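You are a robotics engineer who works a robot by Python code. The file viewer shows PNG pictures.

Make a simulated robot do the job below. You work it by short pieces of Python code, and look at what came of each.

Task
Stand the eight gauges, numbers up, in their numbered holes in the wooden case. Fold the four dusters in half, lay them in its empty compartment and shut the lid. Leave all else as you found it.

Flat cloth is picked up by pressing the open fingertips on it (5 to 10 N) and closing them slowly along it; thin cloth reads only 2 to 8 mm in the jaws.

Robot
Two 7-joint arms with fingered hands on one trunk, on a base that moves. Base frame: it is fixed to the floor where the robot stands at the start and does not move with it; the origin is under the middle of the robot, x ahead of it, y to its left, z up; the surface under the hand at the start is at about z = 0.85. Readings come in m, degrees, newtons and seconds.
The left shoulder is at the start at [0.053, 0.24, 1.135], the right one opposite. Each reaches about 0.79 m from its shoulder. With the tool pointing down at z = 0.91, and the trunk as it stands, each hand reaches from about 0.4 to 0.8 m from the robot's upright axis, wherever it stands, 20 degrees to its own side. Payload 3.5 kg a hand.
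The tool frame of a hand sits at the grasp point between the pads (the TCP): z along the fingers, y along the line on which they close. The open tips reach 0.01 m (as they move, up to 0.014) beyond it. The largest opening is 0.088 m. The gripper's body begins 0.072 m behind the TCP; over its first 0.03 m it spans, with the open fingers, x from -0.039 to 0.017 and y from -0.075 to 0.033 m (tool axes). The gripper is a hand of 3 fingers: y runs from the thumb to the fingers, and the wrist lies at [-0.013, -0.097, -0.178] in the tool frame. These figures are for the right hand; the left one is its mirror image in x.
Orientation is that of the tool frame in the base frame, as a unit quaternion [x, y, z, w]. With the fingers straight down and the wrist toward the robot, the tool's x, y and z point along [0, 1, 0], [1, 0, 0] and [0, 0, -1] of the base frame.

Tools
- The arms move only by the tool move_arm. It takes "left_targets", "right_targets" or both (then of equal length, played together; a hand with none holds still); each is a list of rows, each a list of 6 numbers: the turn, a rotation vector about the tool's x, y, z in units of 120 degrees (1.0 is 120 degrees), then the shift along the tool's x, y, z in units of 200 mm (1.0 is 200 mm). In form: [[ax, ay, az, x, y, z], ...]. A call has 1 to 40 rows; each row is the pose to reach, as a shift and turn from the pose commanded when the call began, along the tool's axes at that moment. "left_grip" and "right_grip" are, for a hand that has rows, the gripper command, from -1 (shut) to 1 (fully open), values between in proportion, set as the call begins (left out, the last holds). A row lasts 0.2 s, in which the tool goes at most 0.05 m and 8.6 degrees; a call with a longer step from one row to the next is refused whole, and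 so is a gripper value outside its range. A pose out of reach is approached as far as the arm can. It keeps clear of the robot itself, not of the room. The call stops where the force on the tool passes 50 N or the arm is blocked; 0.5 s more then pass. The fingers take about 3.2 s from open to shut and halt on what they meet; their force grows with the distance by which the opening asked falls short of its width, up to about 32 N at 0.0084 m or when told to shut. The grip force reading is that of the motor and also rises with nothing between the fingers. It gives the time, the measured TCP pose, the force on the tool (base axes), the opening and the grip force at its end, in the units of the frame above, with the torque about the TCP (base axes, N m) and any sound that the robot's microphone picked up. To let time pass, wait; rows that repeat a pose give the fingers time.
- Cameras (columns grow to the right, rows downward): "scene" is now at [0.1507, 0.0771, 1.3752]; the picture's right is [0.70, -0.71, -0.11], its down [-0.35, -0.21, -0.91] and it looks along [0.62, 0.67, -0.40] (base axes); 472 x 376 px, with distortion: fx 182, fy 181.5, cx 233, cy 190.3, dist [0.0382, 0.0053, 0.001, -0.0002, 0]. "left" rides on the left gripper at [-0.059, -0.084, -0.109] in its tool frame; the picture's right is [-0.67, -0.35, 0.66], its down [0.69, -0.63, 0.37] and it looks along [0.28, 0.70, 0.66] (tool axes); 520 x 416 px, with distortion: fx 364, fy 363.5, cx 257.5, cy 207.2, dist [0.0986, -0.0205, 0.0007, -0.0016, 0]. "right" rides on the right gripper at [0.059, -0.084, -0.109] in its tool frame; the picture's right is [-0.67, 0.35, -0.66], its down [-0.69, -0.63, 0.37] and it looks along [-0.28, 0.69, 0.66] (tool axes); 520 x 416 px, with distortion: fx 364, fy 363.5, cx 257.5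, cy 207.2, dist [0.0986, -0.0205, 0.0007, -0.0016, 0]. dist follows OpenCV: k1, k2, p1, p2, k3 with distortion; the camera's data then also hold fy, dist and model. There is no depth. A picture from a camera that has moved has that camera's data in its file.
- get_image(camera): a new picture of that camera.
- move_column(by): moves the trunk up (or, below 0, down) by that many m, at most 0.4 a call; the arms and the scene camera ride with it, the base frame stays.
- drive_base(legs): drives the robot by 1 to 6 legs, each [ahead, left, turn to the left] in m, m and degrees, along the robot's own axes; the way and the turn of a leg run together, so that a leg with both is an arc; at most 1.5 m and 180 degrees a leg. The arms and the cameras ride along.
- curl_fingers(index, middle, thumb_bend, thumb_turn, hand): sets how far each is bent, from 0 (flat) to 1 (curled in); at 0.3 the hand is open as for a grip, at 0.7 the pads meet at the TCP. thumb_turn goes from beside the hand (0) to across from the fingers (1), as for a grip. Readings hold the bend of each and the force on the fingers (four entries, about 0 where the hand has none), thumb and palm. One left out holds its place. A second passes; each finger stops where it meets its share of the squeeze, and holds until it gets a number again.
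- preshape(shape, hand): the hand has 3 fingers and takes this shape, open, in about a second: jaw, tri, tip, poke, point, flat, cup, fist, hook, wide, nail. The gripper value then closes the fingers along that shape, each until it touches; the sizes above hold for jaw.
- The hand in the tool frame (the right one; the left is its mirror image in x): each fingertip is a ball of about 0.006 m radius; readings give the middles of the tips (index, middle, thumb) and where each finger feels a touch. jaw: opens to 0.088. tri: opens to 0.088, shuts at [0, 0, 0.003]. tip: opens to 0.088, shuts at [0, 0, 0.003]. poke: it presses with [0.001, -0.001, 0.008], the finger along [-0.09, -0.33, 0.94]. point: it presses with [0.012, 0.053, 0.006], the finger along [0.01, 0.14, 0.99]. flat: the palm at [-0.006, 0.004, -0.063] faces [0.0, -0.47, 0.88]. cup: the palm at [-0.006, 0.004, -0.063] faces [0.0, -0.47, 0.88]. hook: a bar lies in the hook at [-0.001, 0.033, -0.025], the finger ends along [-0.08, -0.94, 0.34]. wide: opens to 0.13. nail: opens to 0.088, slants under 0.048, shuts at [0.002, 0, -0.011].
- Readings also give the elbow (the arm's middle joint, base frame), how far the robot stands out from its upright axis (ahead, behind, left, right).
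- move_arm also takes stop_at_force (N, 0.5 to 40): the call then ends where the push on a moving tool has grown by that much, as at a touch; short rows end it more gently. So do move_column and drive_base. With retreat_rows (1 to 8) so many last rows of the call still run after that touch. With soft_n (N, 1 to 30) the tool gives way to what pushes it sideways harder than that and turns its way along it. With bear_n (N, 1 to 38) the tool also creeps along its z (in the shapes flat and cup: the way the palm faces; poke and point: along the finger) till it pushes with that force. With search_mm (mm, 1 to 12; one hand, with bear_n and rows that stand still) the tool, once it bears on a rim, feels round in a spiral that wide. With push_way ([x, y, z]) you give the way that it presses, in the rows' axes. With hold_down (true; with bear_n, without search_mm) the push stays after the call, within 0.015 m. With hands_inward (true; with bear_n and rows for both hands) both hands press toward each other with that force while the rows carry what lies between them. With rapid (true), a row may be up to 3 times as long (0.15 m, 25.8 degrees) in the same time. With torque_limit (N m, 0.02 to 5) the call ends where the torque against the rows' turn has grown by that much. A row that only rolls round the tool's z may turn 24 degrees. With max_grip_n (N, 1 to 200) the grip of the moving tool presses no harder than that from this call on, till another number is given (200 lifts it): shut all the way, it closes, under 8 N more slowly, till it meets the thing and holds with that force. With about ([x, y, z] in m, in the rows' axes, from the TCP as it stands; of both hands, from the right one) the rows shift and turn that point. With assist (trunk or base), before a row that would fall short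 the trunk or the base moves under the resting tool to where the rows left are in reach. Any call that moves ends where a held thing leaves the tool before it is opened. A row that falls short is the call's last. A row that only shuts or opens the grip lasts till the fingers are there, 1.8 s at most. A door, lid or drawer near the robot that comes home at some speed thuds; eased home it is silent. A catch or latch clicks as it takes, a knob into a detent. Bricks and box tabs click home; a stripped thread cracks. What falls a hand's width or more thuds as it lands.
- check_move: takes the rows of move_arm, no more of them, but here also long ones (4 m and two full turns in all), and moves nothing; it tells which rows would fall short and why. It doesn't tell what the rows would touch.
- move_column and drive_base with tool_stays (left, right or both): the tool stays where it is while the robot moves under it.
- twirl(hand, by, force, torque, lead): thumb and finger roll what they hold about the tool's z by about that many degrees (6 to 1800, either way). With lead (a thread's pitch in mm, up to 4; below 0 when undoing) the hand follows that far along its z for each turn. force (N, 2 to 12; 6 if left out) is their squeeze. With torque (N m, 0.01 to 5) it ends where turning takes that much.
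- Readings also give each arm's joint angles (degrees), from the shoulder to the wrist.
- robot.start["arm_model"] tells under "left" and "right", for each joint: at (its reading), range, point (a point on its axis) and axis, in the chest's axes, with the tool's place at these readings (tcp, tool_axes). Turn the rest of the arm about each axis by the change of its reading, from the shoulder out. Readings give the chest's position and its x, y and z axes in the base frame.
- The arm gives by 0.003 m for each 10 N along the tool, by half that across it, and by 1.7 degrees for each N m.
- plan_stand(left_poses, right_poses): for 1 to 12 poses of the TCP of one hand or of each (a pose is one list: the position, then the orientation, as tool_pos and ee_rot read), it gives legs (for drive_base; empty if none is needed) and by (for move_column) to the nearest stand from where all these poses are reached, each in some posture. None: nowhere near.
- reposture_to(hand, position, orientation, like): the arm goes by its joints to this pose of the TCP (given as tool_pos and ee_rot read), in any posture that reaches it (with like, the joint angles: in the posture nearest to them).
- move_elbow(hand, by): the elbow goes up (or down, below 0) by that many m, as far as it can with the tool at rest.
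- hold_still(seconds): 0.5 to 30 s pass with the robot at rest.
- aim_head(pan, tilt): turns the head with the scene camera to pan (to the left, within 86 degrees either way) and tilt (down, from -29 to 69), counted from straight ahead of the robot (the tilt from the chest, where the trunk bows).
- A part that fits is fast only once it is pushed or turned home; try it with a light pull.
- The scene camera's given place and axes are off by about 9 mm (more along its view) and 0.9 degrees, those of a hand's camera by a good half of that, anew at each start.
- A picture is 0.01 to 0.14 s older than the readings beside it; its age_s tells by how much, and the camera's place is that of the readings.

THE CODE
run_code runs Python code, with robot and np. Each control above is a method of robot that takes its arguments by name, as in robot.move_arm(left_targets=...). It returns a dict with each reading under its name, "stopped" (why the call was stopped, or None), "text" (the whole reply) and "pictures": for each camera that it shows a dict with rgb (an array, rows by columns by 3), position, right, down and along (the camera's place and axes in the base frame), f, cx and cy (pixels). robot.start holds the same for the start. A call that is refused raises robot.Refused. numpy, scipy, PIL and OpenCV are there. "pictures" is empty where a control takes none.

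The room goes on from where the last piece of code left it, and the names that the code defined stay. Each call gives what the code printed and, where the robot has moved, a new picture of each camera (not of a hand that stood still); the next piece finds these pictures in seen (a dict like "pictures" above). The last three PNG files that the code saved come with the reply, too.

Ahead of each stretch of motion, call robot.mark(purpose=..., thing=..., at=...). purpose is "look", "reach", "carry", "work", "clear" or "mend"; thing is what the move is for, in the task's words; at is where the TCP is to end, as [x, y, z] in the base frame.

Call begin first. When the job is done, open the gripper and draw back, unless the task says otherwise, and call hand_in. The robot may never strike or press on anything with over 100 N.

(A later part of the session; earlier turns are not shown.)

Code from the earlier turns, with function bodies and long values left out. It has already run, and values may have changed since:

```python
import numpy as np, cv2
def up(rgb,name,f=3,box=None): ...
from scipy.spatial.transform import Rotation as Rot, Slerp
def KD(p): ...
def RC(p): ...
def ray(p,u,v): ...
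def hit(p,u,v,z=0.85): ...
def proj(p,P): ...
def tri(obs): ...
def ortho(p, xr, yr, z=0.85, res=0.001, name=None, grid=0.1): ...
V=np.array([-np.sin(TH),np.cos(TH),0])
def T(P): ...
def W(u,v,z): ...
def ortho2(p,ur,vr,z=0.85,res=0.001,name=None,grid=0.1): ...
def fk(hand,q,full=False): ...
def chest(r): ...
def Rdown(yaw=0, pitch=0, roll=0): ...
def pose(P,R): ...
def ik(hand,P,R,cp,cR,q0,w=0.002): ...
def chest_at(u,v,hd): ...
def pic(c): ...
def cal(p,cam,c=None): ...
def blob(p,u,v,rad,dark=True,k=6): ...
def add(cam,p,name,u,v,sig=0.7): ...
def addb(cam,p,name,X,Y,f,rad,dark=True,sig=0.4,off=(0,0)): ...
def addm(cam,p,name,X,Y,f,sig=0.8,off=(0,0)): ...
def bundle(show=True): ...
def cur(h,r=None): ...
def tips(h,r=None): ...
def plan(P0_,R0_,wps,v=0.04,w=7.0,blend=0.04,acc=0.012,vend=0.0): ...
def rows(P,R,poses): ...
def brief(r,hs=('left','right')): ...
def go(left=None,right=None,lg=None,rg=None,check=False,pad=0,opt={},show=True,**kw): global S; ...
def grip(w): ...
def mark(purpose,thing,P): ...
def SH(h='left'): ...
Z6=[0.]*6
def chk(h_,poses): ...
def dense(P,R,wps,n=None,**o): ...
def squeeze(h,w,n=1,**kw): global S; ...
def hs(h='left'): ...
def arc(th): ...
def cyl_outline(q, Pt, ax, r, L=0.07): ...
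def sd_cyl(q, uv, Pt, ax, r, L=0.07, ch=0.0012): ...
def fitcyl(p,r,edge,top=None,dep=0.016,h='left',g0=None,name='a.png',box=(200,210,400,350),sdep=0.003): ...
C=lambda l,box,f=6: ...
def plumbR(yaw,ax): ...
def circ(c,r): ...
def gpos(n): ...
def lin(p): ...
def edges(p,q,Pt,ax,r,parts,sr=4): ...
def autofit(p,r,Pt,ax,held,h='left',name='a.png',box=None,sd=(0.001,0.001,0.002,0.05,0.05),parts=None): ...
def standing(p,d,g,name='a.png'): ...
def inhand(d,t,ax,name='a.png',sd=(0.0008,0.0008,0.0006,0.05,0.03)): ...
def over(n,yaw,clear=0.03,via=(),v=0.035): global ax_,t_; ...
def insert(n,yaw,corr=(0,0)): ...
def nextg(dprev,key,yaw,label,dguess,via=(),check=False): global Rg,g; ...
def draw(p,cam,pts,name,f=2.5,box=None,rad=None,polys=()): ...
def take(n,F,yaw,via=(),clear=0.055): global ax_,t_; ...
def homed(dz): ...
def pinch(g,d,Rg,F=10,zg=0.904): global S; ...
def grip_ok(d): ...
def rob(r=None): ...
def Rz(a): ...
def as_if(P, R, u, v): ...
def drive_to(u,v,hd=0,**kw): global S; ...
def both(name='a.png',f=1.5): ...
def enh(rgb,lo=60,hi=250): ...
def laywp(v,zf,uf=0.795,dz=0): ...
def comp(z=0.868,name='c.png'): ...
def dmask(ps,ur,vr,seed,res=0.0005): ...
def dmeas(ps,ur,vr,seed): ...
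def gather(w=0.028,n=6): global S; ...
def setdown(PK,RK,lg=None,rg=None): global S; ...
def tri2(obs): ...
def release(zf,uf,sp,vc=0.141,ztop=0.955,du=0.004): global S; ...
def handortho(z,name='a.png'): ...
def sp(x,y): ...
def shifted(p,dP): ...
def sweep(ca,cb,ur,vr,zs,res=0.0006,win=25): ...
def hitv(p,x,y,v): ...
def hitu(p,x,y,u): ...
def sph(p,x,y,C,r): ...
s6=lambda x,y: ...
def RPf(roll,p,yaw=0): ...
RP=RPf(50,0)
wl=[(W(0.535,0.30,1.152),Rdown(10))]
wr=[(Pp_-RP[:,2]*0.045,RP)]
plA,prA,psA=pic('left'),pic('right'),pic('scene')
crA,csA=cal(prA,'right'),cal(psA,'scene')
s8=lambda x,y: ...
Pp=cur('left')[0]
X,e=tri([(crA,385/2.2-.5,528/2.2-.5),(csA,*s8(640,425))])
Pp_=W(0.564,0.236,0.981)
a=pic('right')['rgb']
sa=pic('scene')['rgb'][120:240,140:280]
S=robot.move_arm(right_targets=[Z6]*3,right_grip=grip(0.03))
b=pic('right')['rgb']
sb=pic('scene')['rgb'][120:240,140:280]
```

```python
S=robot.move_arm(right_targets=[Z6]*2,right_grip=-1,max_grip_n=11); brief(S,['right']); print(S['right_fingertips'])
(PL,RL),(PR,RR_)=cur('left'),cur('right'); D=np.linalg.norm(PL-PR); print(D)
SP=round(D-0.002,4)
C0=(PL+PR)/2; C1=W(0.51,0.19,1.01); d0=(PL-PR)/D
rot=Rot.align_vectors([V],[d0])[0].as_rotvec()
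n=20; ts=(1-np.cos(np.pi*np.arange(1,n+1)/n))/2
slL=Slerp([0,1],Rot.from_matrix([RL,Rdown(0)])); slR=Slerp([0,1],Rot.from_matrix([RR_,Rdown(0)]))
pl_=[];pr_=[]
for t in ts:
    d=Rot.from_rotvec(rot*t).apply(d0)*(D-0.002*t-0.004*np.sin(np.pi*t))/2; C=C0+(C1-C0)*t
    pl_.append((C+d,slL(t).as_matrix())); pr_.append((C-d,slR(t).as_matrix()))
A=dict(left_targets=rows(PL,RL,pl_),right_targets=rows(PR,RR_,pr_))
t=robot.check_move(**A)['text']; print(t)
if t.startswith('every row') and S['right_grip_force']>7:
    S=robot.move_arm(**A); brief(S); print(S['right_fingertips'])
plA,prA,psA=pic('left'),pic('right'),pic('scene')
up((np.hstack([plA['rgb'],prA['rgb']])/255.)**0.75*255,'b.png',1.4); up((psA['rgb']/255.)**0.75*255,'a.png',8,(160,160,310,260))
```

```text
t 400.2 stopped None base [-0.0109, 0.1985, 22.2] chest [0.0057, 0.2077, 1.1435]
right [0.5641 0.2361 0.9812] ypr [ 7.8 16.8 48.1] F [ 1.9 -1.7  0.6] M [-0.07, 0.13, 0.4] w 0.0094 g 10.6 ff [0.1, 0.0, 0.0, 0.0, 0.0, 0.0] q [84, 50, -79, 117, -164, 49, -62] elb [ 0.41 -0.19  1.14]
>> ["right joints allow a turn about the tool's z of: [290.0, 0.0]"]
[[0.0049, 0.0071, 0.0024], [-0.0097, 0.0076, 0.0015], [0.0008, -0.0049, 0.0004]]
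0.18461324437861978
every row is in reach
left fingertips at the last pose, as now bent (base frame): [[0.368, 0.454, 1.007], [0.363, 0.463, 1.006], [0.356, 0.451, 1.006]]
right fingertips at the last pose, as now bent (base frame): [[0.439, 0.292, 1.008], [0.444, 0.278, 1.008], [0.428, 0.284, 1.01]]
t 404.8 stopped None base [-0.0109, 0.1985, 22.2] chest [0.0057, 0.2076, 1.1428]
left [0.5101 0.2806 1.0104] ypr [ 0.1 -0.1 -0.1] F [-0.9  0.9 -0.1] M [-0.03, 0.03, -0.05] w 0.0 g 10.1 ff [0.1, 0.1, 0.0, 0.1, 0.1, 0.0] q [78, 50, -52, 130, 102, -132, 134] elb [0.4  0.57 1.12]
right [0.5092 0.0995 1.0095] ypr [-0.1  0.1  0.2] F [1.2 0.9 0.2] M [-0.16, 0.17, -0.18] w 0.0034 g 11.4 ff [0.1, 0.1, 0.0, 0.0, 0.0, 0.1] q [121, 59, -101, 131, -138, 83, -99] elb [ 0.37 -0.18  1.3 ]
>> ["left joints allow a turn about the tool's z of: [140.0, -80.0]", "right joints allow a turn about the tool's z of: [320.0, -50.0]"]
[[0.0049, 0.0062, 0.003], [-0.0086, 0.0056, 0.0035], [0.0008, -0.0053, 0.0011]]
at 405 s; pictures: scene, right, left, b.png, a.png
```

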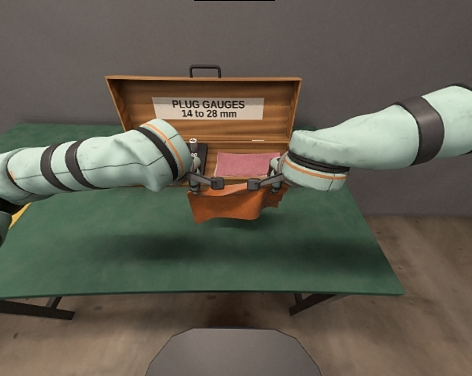

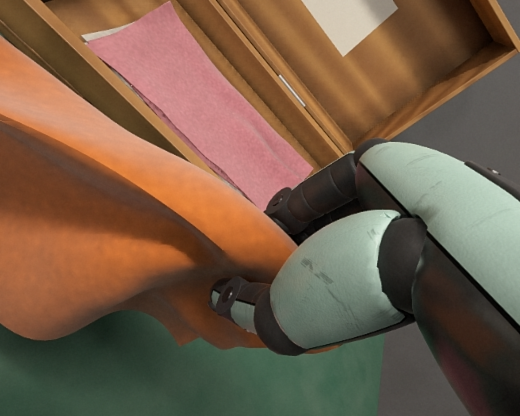

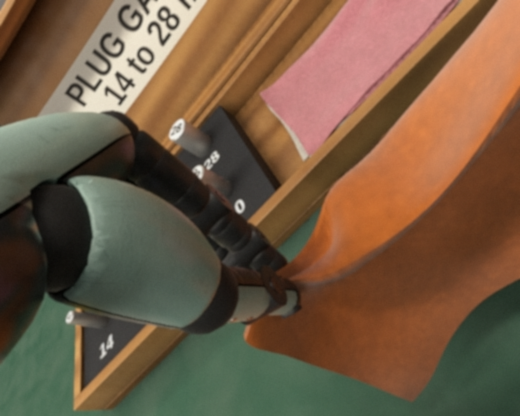

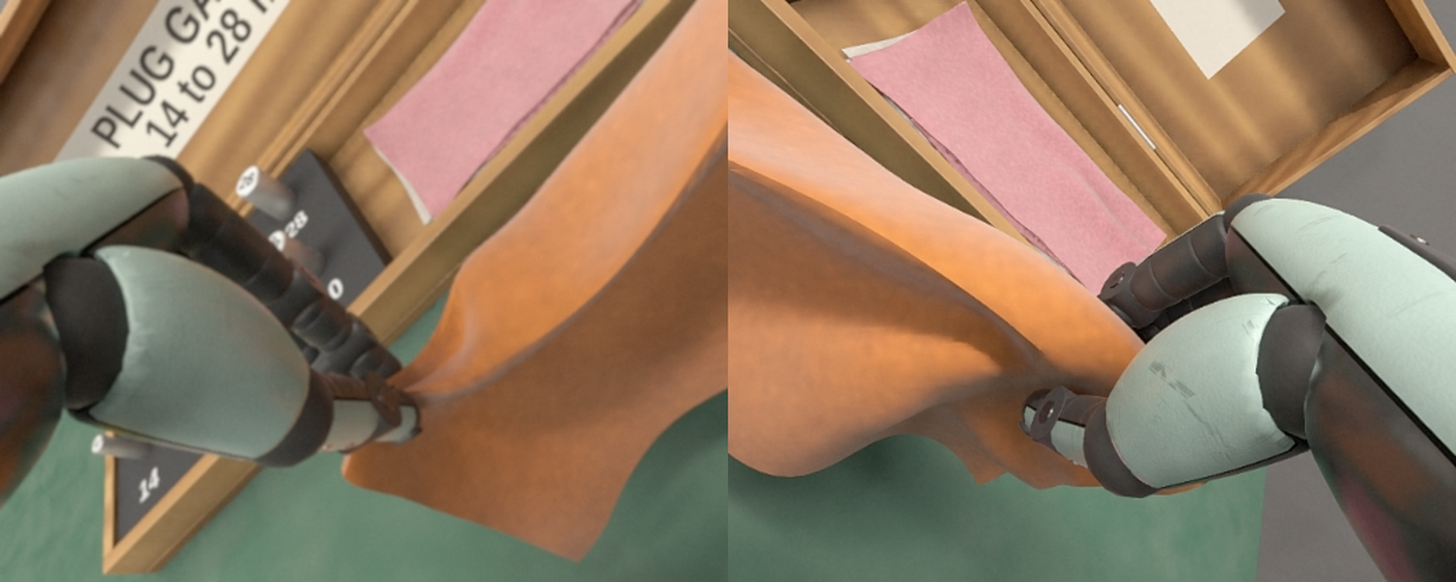

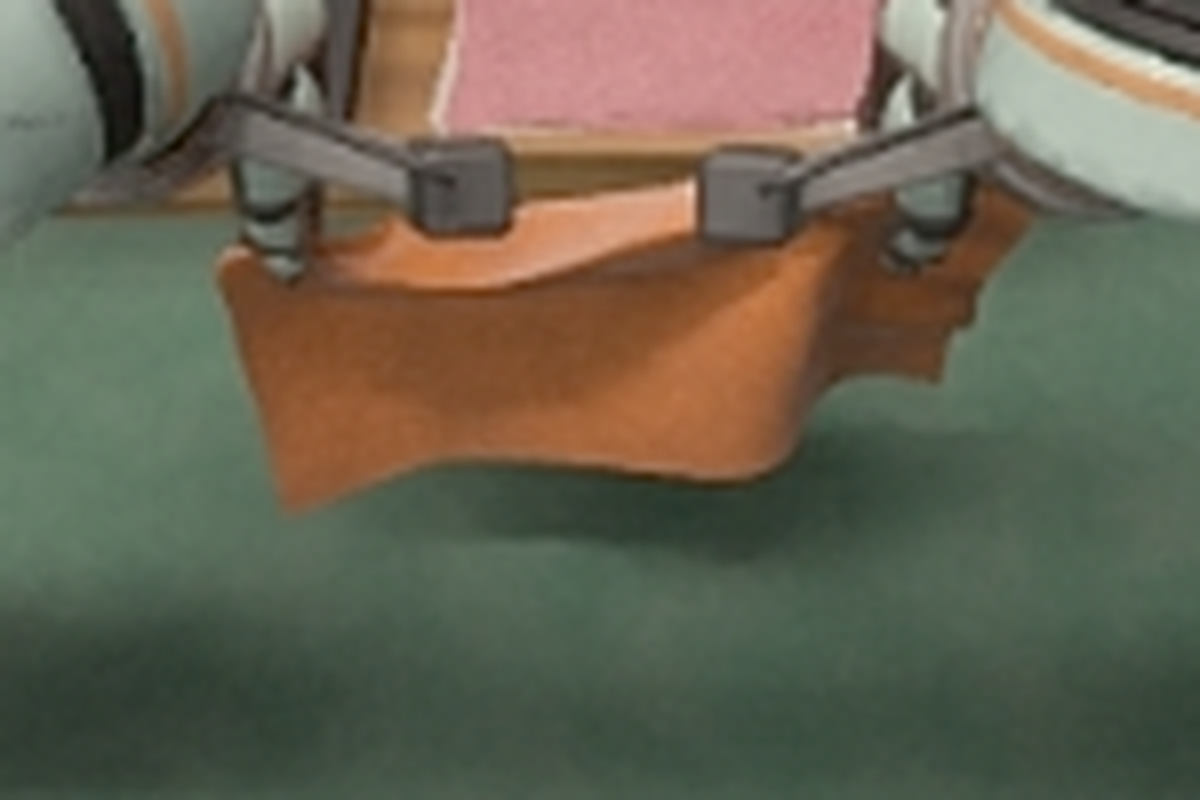

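```python
clA,crA,csA=cal(plA,'left'),cal(prA,'right'),cal(psA,'scene'); s8=lambda x,y:(160+x/8-.5,160+y/8-.5)
for nm,c,a,b,h in(('Lcorner',clA,(413,401),(287,514),'left'),('Rcorner',crA,(182,345),(941,383),'right'),('Rnotch',crA,(222,349),(970,327),'right'),('Rloop',crA,(345,343),(1035,218),'right'),('Ltop',clA,(245,335),(217,268),'left'),('wave',crA,(42,340),(745,482),'right'),('Lknee',clA,(330,187),(395,218),'left')):
    X,e=tri([(c,*a),(csA,*s8(*b))]); print(nm,np.round(T(X),4),e,np.round(T(X-cur(h)[0]),3))
up((prA['rgb']/255.)**0.6*255,'b.png',3.5,(60,200,380,400))
```

```text
Lcorner [0.476  0.296  0.8975] [array([ 0.5, -0.1]), array([-0.1, -0. ])] [-0.034  0.015 -0.113]
Rcorner [0.5099 0.0739 0.9309] [array([-0.4,  0. ]), array([ 0.1, -0. ])] [ 0.001 -0.026 -0.079]
Rnotch [0.5013 0.0743 0.9748] [array([-0.7,  0.2]), array([ 0.1, -0.1])] [-0.008 -0.025 -0.035]
Rloop [0.4937 0.0715 1.0416] [array([-8.2,  9.1]), array([ 0. , -1.8])] [-0.015 -0.028  0.032]
Ltop [0.499  0.303  1.0049] [array([2.2, 1.4]), array([-0.1, -0.4])] [-0.011  0.022 -0.006]
wave [0.4778 0.1363 0.9191] [array([-9.3, -5.5]), array([ 1.8, -0.1])] [-0.031  0.037 -0.09 ]
Lknee [0.2555 0.1961 1.3131] [array([-1330., -1187.]), array([-1.4, -5.3])] [-0.255 -0.085  0.303]
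at 405 s; pictures: b.png
```

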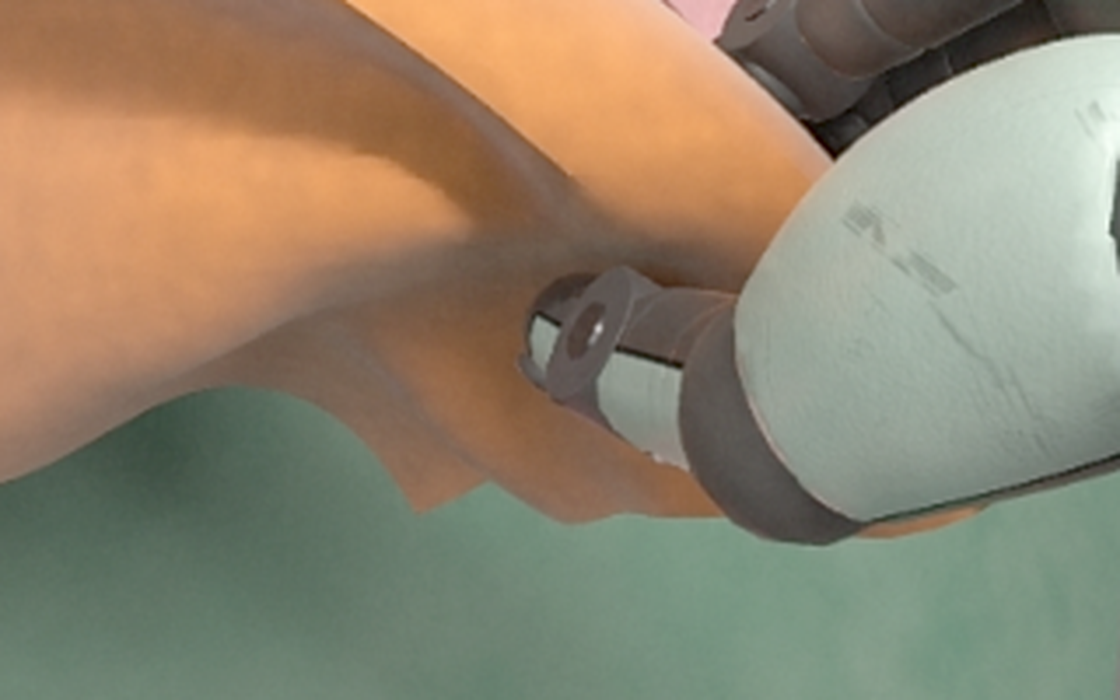

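```python
go(left=[(W(0.51,0.286,1.015),Rdown(0))],right=[(W(0.51,0.094,0.988),Rdown(0))],opt=dict(v=0.005,acc=0.002))
print(S['left_fingertips'],S['right_fingertips'])
plA,prA,psA=pic('left'),pic('right'),pic('scene')
up((np.hstack([plA['rgb'],prA['rgb']])/255.)**0.75*255,'b.png',1.4); up((psA['rgb']/255.)**0.75*255,'a.png',8,(160,160,310,260))
```

```text
t 407.0 stopped None base [-0.0109, 0.1985, 22.2] chest [0.0058, 0.2077, 1.1427]
left [0.5102 0.2864 1.0144] ypr [ 0.1 -0.1 -0.1] F [-0.9 -1.1 -0.5] M [0.22, -0.15, -0.2] w 0.0 g 9.9 ff [0.0, 0.0, 0.0, 0.1, 0.0, 0.0] q [78, 51, -51, 130, 103, -132, 133] elb [0.4  0.58 1.12]
right [0.5102 0.0933 0.9881] ypr [-0.1  0.1 -0.1] F [0.4 1.1 0.3] M [-0.28, 0.08, -0.23] w 0.0034 g 10.7 ff [0.0, 0.1, 0.0, 0.0, 0.1, 0.0] q [118, 58, -103, 131, -141, 82, -97] elb [ 0.38 -0.18  1.29]
>> ["left joints allow a turn about the tool's z of: [140.0, -90.0]", "right joints allow a turn about the tool's z of: [320.0, -60.0]"]
[[-0.0013, 0.0035, 0.0029], [0.0101, 0.0023, 0.0038], [0.0012, -0.0092, 0.0043]] [[0.0049, 0.0062, 0.003], [-0.0086, 0.0056, 0.0035], [0.0008, -0.0053, 0.0011]]
at 407 s; pictures: scene, right, left, b.png, a.png
```

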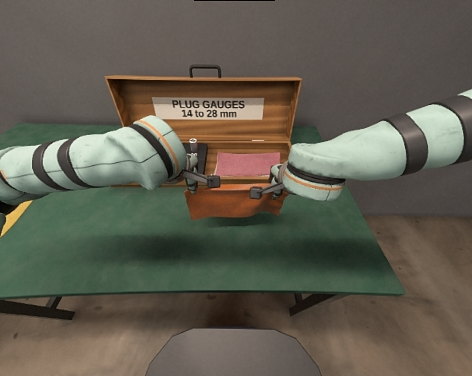

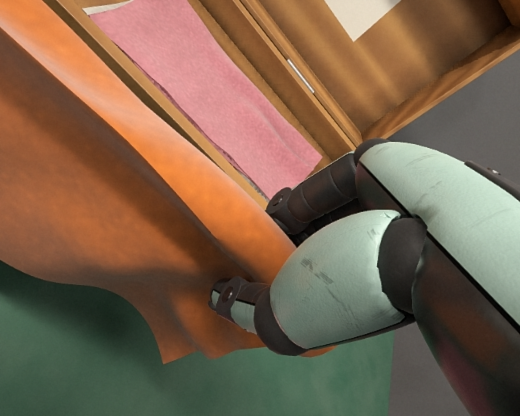

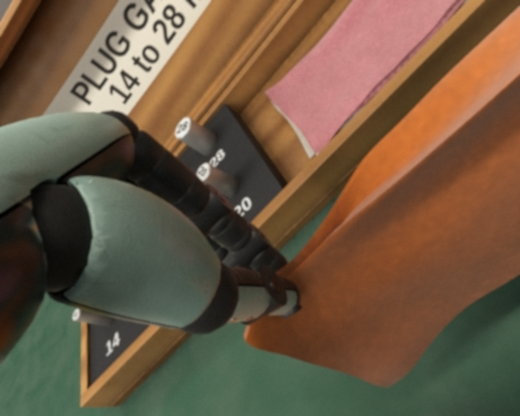

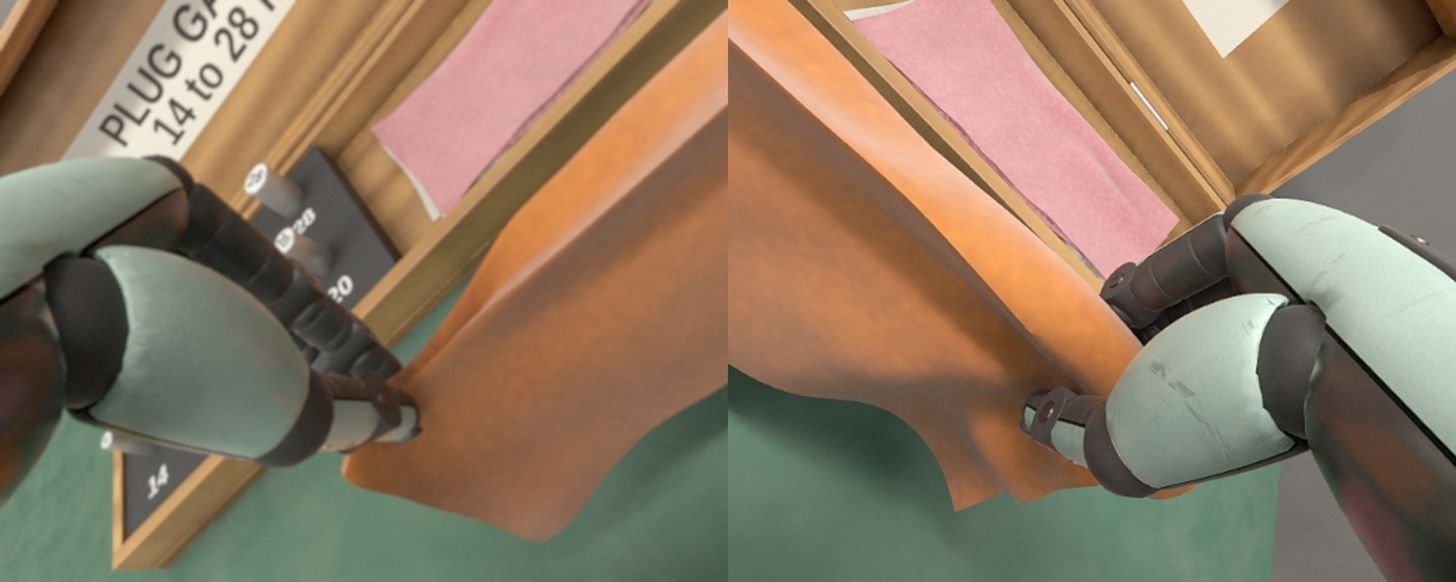

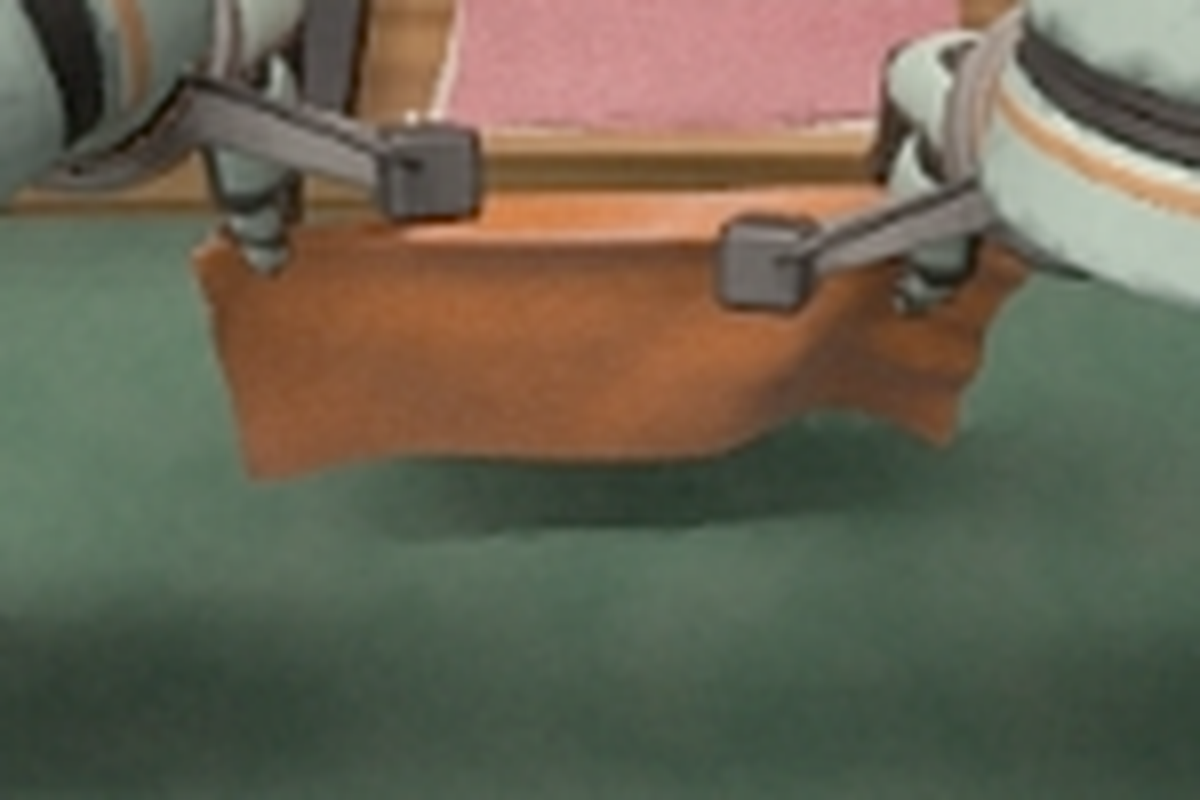

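```python
mark('carry','orange duster',W(0.774,0.047,0.889))
drive_to(0.116,0.143); brief(S)
vl,vr=0.2395,0.0475
wl=[(W(0.66,vl,0.99),Rdown(0),0.025),(W(0.735,vl,0.942),None,0.018),(W(0.782,vl,0.912),None,0.012),(W(0.802,vl,0.890),None,0.008)]
n,f=plan(*cur('left'),wl,v=0.025,acc=0.005,blend=0.03); pl_=f(n)
off0=T(cur('right')[0]-cur('left')[0]); pr_=[]
for k,(P,R) in enumerate(pl_):
    u=T(P)[0]; a=np.interp(u,[0.66,0.735,0.782,0.80],[0,60,82,88]); s=min(1,(k+1)/6)
    off=np.array([-0.028*np.sin(np.radians(a)),vr-vl,-0.028*np.cos(np.radians(a))]); off=off0+(off-off0)*s
    pr_.append((P+W(*off),R))
A=dict(left_targets=rows(*cur('left'),pl_),right_targets=rows(*cur('right'),pr_))
t=robot.check_move(**A)['text']; print(t[:200])
if t.startswith('every row'):
    S=robot.move_arm(**A); brief(S)
comp(0.876,'c.png'); both('b.png',1.4); up((pic('scene')['rgb']/255.)**0.8*255,'a.png',12,(185,135,285,200))
```

```text
base [0.1168 0.1454 0.    ] -0.2 None
t 409.0 stopped None base [0.0529, 0.1788, 22.1] chest [0.0698, 0.1853, 1.1427]
left [0.56   0.2421 1.0145] ypr [0.3 0.2 0.1] F [-0.1  0.1  0.4] M [0.02, -0.05, -0.08] w 0.0 g 10.3 ff [0.0, 0.0, 0.0, 0.0, 0.0, 0.0] q [79, 51, -51, 130, 103, -132, 133] elb [0.45 0.53 1.12]
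right [0.5605 0.0489 0.988 ] ypr [-0.1  0.1 -0.1] F [ 0.2 -1.1  1. ] M [0.17, 0.39, -0.05] w 0.0034 g 10.8 ff [0.1, 0.1, 0.0, 0.0, 0.0, 0.0] q [119, 58, -103, 131, -141, 82, -97] elb [ 0.43 -0.22  1.29]
every row is in reach
left fingertips at the last pose, as now bent (base frame): [[0.654, 0.526, 0.887], [0.648, 0.536, 0.886], [0.642, 0.524, 0.886]]
right fingertips at the last pose, as now bent (
t 413.8 stopped None base [0.0526, 0.1789, 22.1] chest [0.0691, 0.1859, 1.1421]
left [0.8011 0.2398 0.8904] ypr [0.1 0.3 0. ] F [-1.   0.8  3.1] M [-0.17, 0.01, -0.05] w 0.0 g 10.2 ff [0.0, 0.0, 0.0, 0.0, 0.1, 0.0] q [74, 26, -47, 62, 60, -83, 70] elb [0.47 0.43 1.05]
right [0.774  0.048  0.8894] ypr [-0.1 -0.2 -0.1] F [ 0.8 -1.1  0.4] M [-0.04, 0.15, -0.01] w 0.0034 g 10.7 ff [0.1, 0.0, 0.0, 0.1, 0.1, 0.0] q [100, 38, -102, 74, -129, 56, -121] elb [ 0.49 -0.15  1.18]
>> ["left joints allow a turn about the tool's z of: [60.0, -50.0]", "right joints allow a turn about the tool's z of: [70.0, -30.0]"]
at 414 s; pictures: scene, right, left, c.png, b.png, a.png
```

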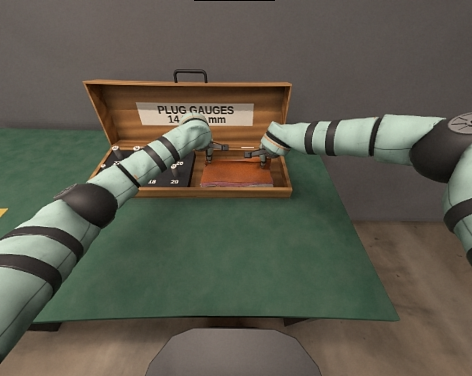

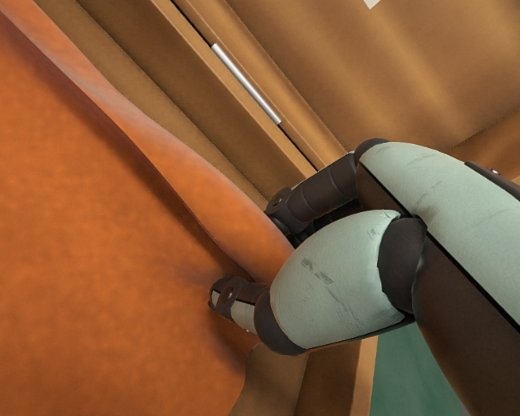

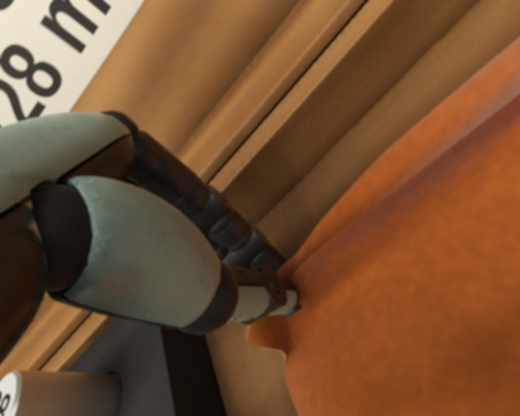

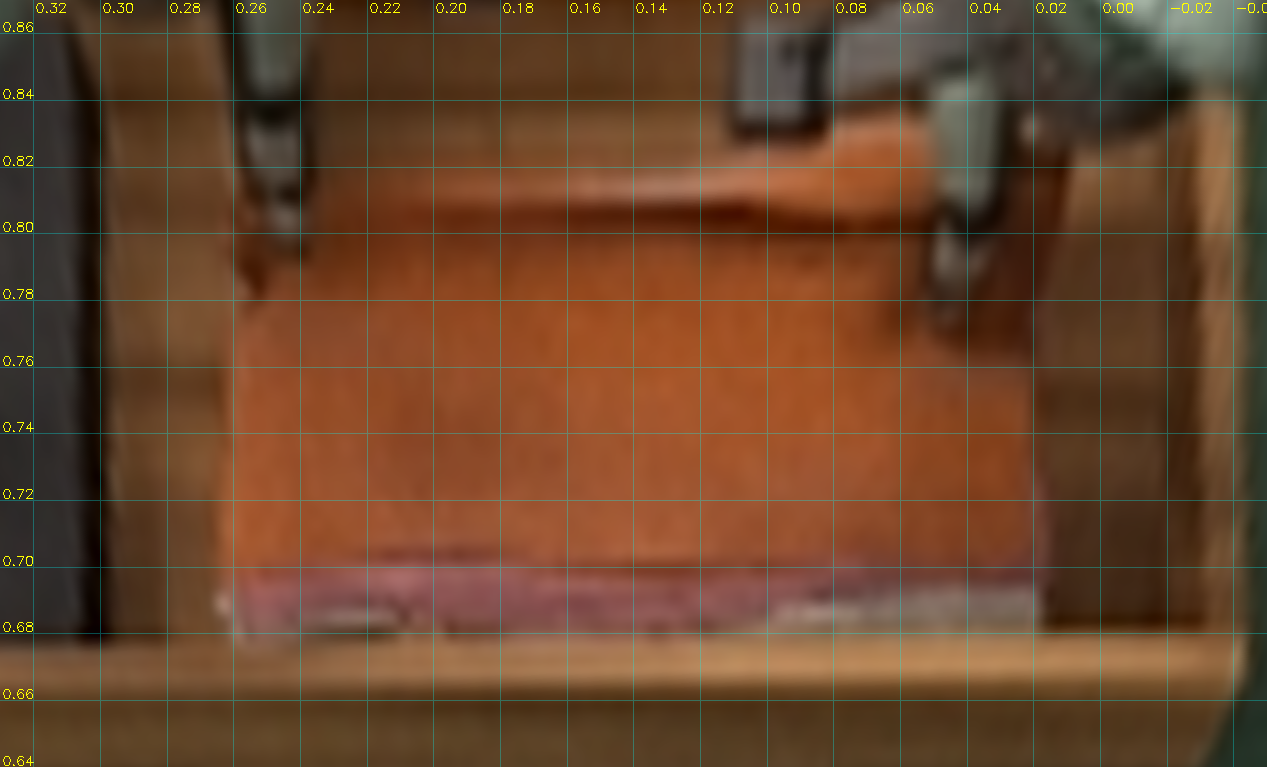

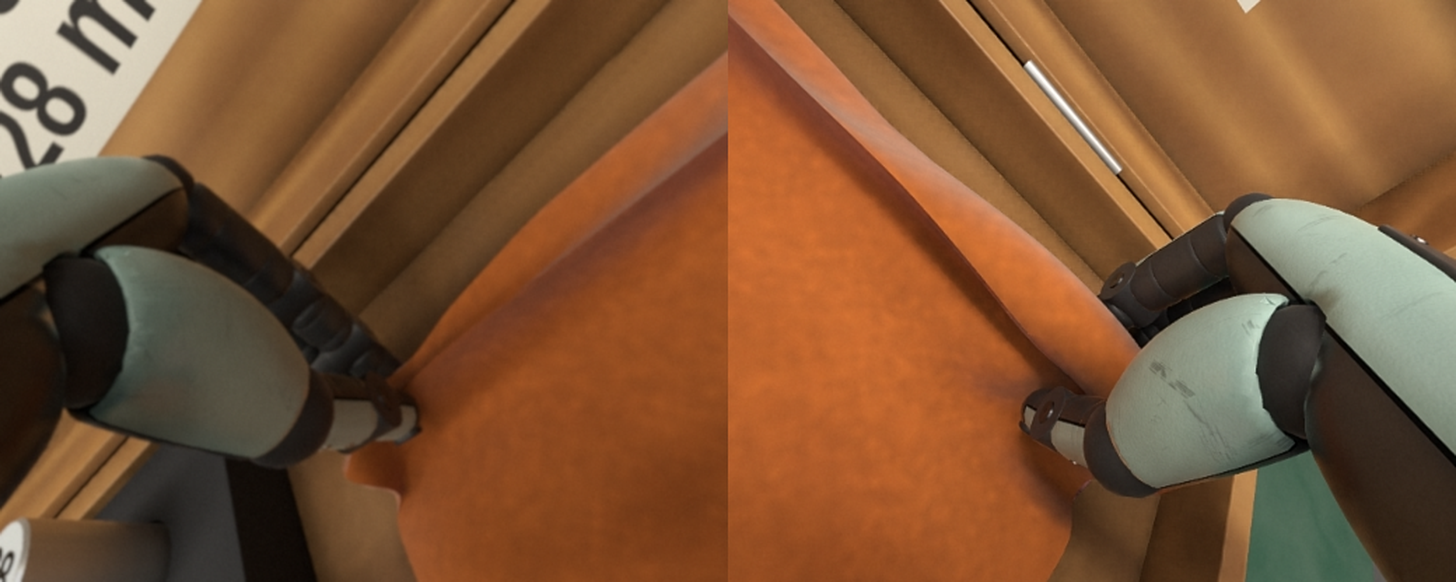

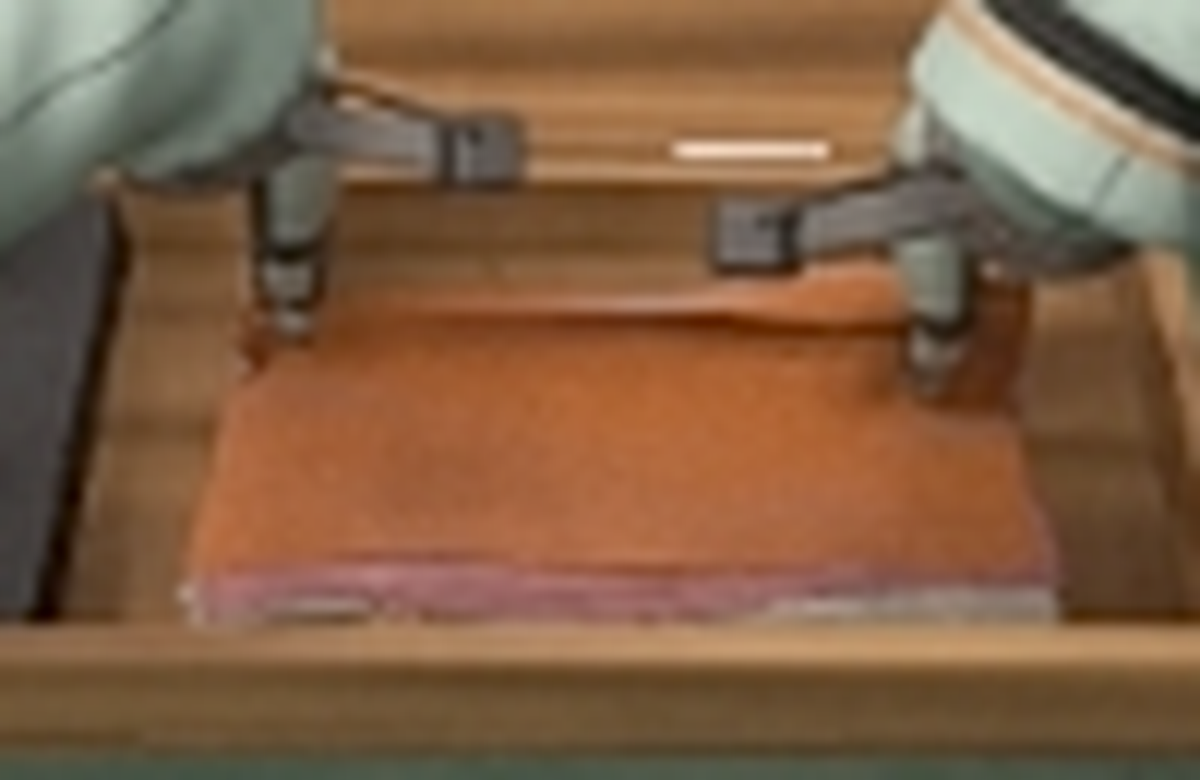

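```python
mark('clear','orange duster',W(0.77,0.047,0.955))
ts=[0.08,0.22,0.4,0.58,0.74,0.88,0.97,1]
A=dict(left_targets=rows(*cur('left'),[(W(0.802+0.011*t,vl,0.890+0.002*t),Rdown(0)) for t in ts]),right_targets=rows(*cur('right'),[(W(0.774+0.037*t,vr,0.890+0.005*t),Rdown(0)) for t in ts]))
S=robot.move_arm(**A,left_grip=grip(0.03),right_grip=grip(0.03)); brief(S)
both('b.png',1.4); up((pic('scene')['rgb']/255.)**0.8*255,'a.png',12,(185,135,285,200))
```

```text
t 416.7 stopped None base [0.0526, 0.1789, 22.1] chest [0.069, 0.186, 1.1421]
left [0.8129 0.2395 0.8917] ypr [-0.1 -0.4 -0.3] F [-3.4  0.3 -0.9] M [-0.09, -0.3, -0.26] w 0.0302 g 0.1 ff [0.0, 2.3, 0.0, 0.0, 0.0, 0.0] q [75, 25, -47, 58, 60, -80, 66] elb [0.48 0.42 1.05]
right [0.8104 0.0475 0.8958] ypr [0.  0.1 0.3] F [-0.8  0.1  1.2] M [-0.04, -0.11, -0.15] w 0.0283 g 0.0 ff [0.1, 0.0, 0.1, 0.1, 0.0, 0.0] q [98, 33, -99, 60, -121, 54, -132] elb [ 0.49 -0.13  1.17]
>> ["left joints allow a turn about the tool's z of: [50.0, -40.0]", "right joints allow a turn about the tool's z of: [50.0, -20.0]"]
at 417 s; pictures: scene, right, left, b.png, a.png
```

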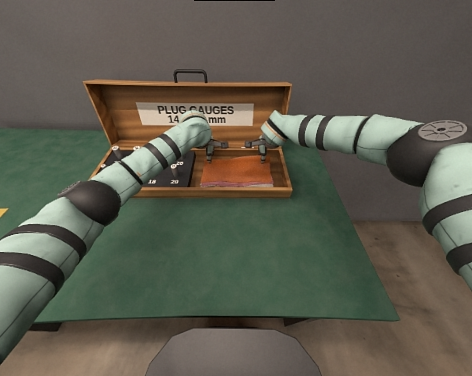

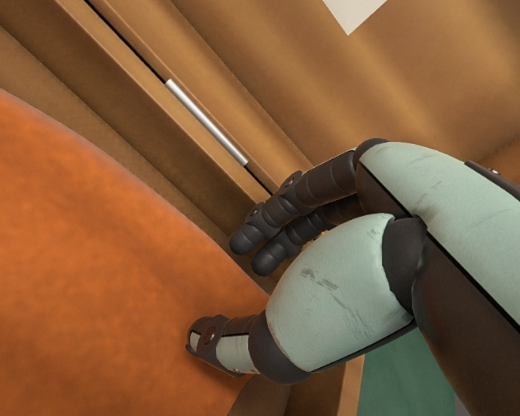

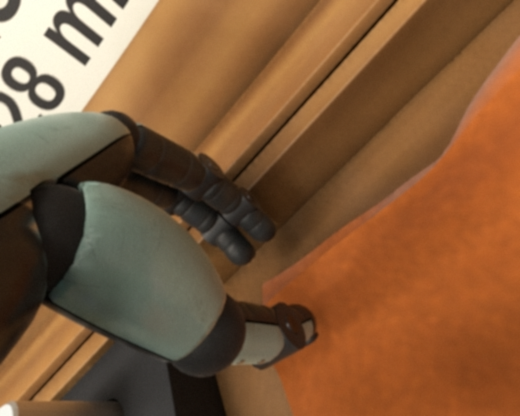

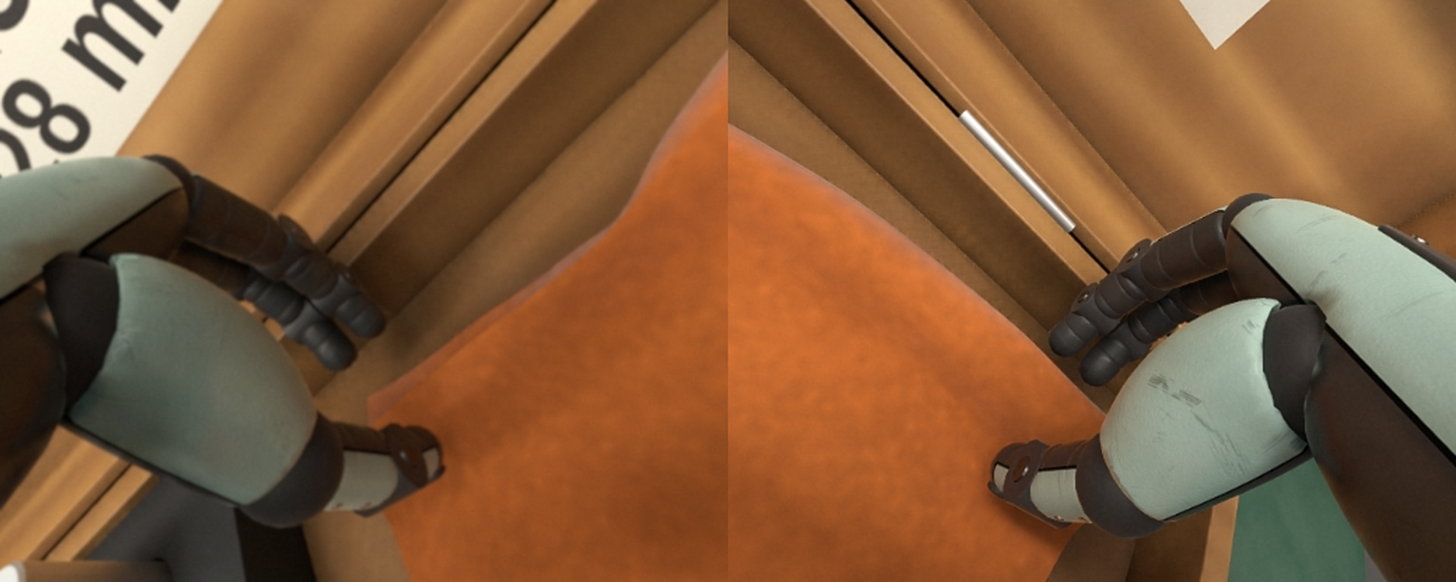

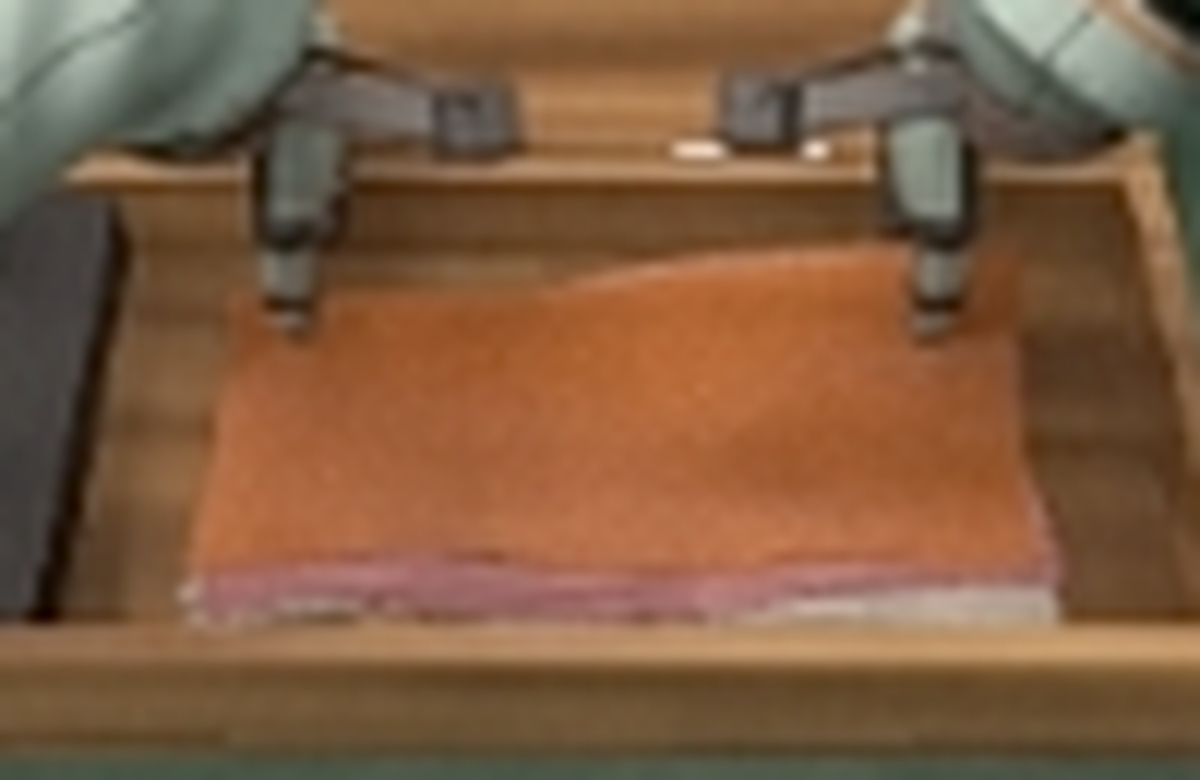

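```python
go(left=[(W(0.808,vl,0.925),Rdown(0),0.012),(W(0.74,vl,0.965),None)],right=[(W(0.808,vr,0.927),Rdown(0),0.012),(W(0.74,vr,0.965),None)],opt=dict(v=0.025,acc=0.006,blend=0.015))
plB,prB,psB=pic('left'),pic('right'),pic('scene')
comp(0.876,'c.png'); up((np.hstack([plB['rgb'],prB['rgb']])/255.)**0.75*255,'b.png',1.4); handortho(0.876)
```

```text
t 419.0 stopped None base [0.0526, 0.1789, 22.1] chest [0.0691, 0.1861, 1.1421]
left [0.74   0.2395 0.9649] ypr [-0.1  0.2  0.1] F [1.9 0.6 0.1] M [0.01, 0.3, -0.08] w 0.0294 g 0.1 ff [0.0, 0.0, 0.0, 0.0, 0.1, 0.0] q [72, 34, -43, 86, 72, -106, 86] elb [0.47 0.47 1.06]
right [0.7399 0.047  0.9646] ypr [-0.1 -0.2 -0.1] F [1.9 0.5 0.7] M [-0.13, 0.14, -0.19] w 0.0283 g 0.1 ff [0.1, 0.0, 0.0, 0.0, 0.1, 0.1] q [109, 46, -102, 88, -127, 64, -121] elb [ 0.47 -0.18  1.24]
>> ["left joints allow a turn about the tool's z of: [100.0, -60.0]", "right joints allow a turn about the tool's z of: [90.0, -30.0]"]
at 419 s; pictures: scene, right, left, c.png, b.png, a.png
```

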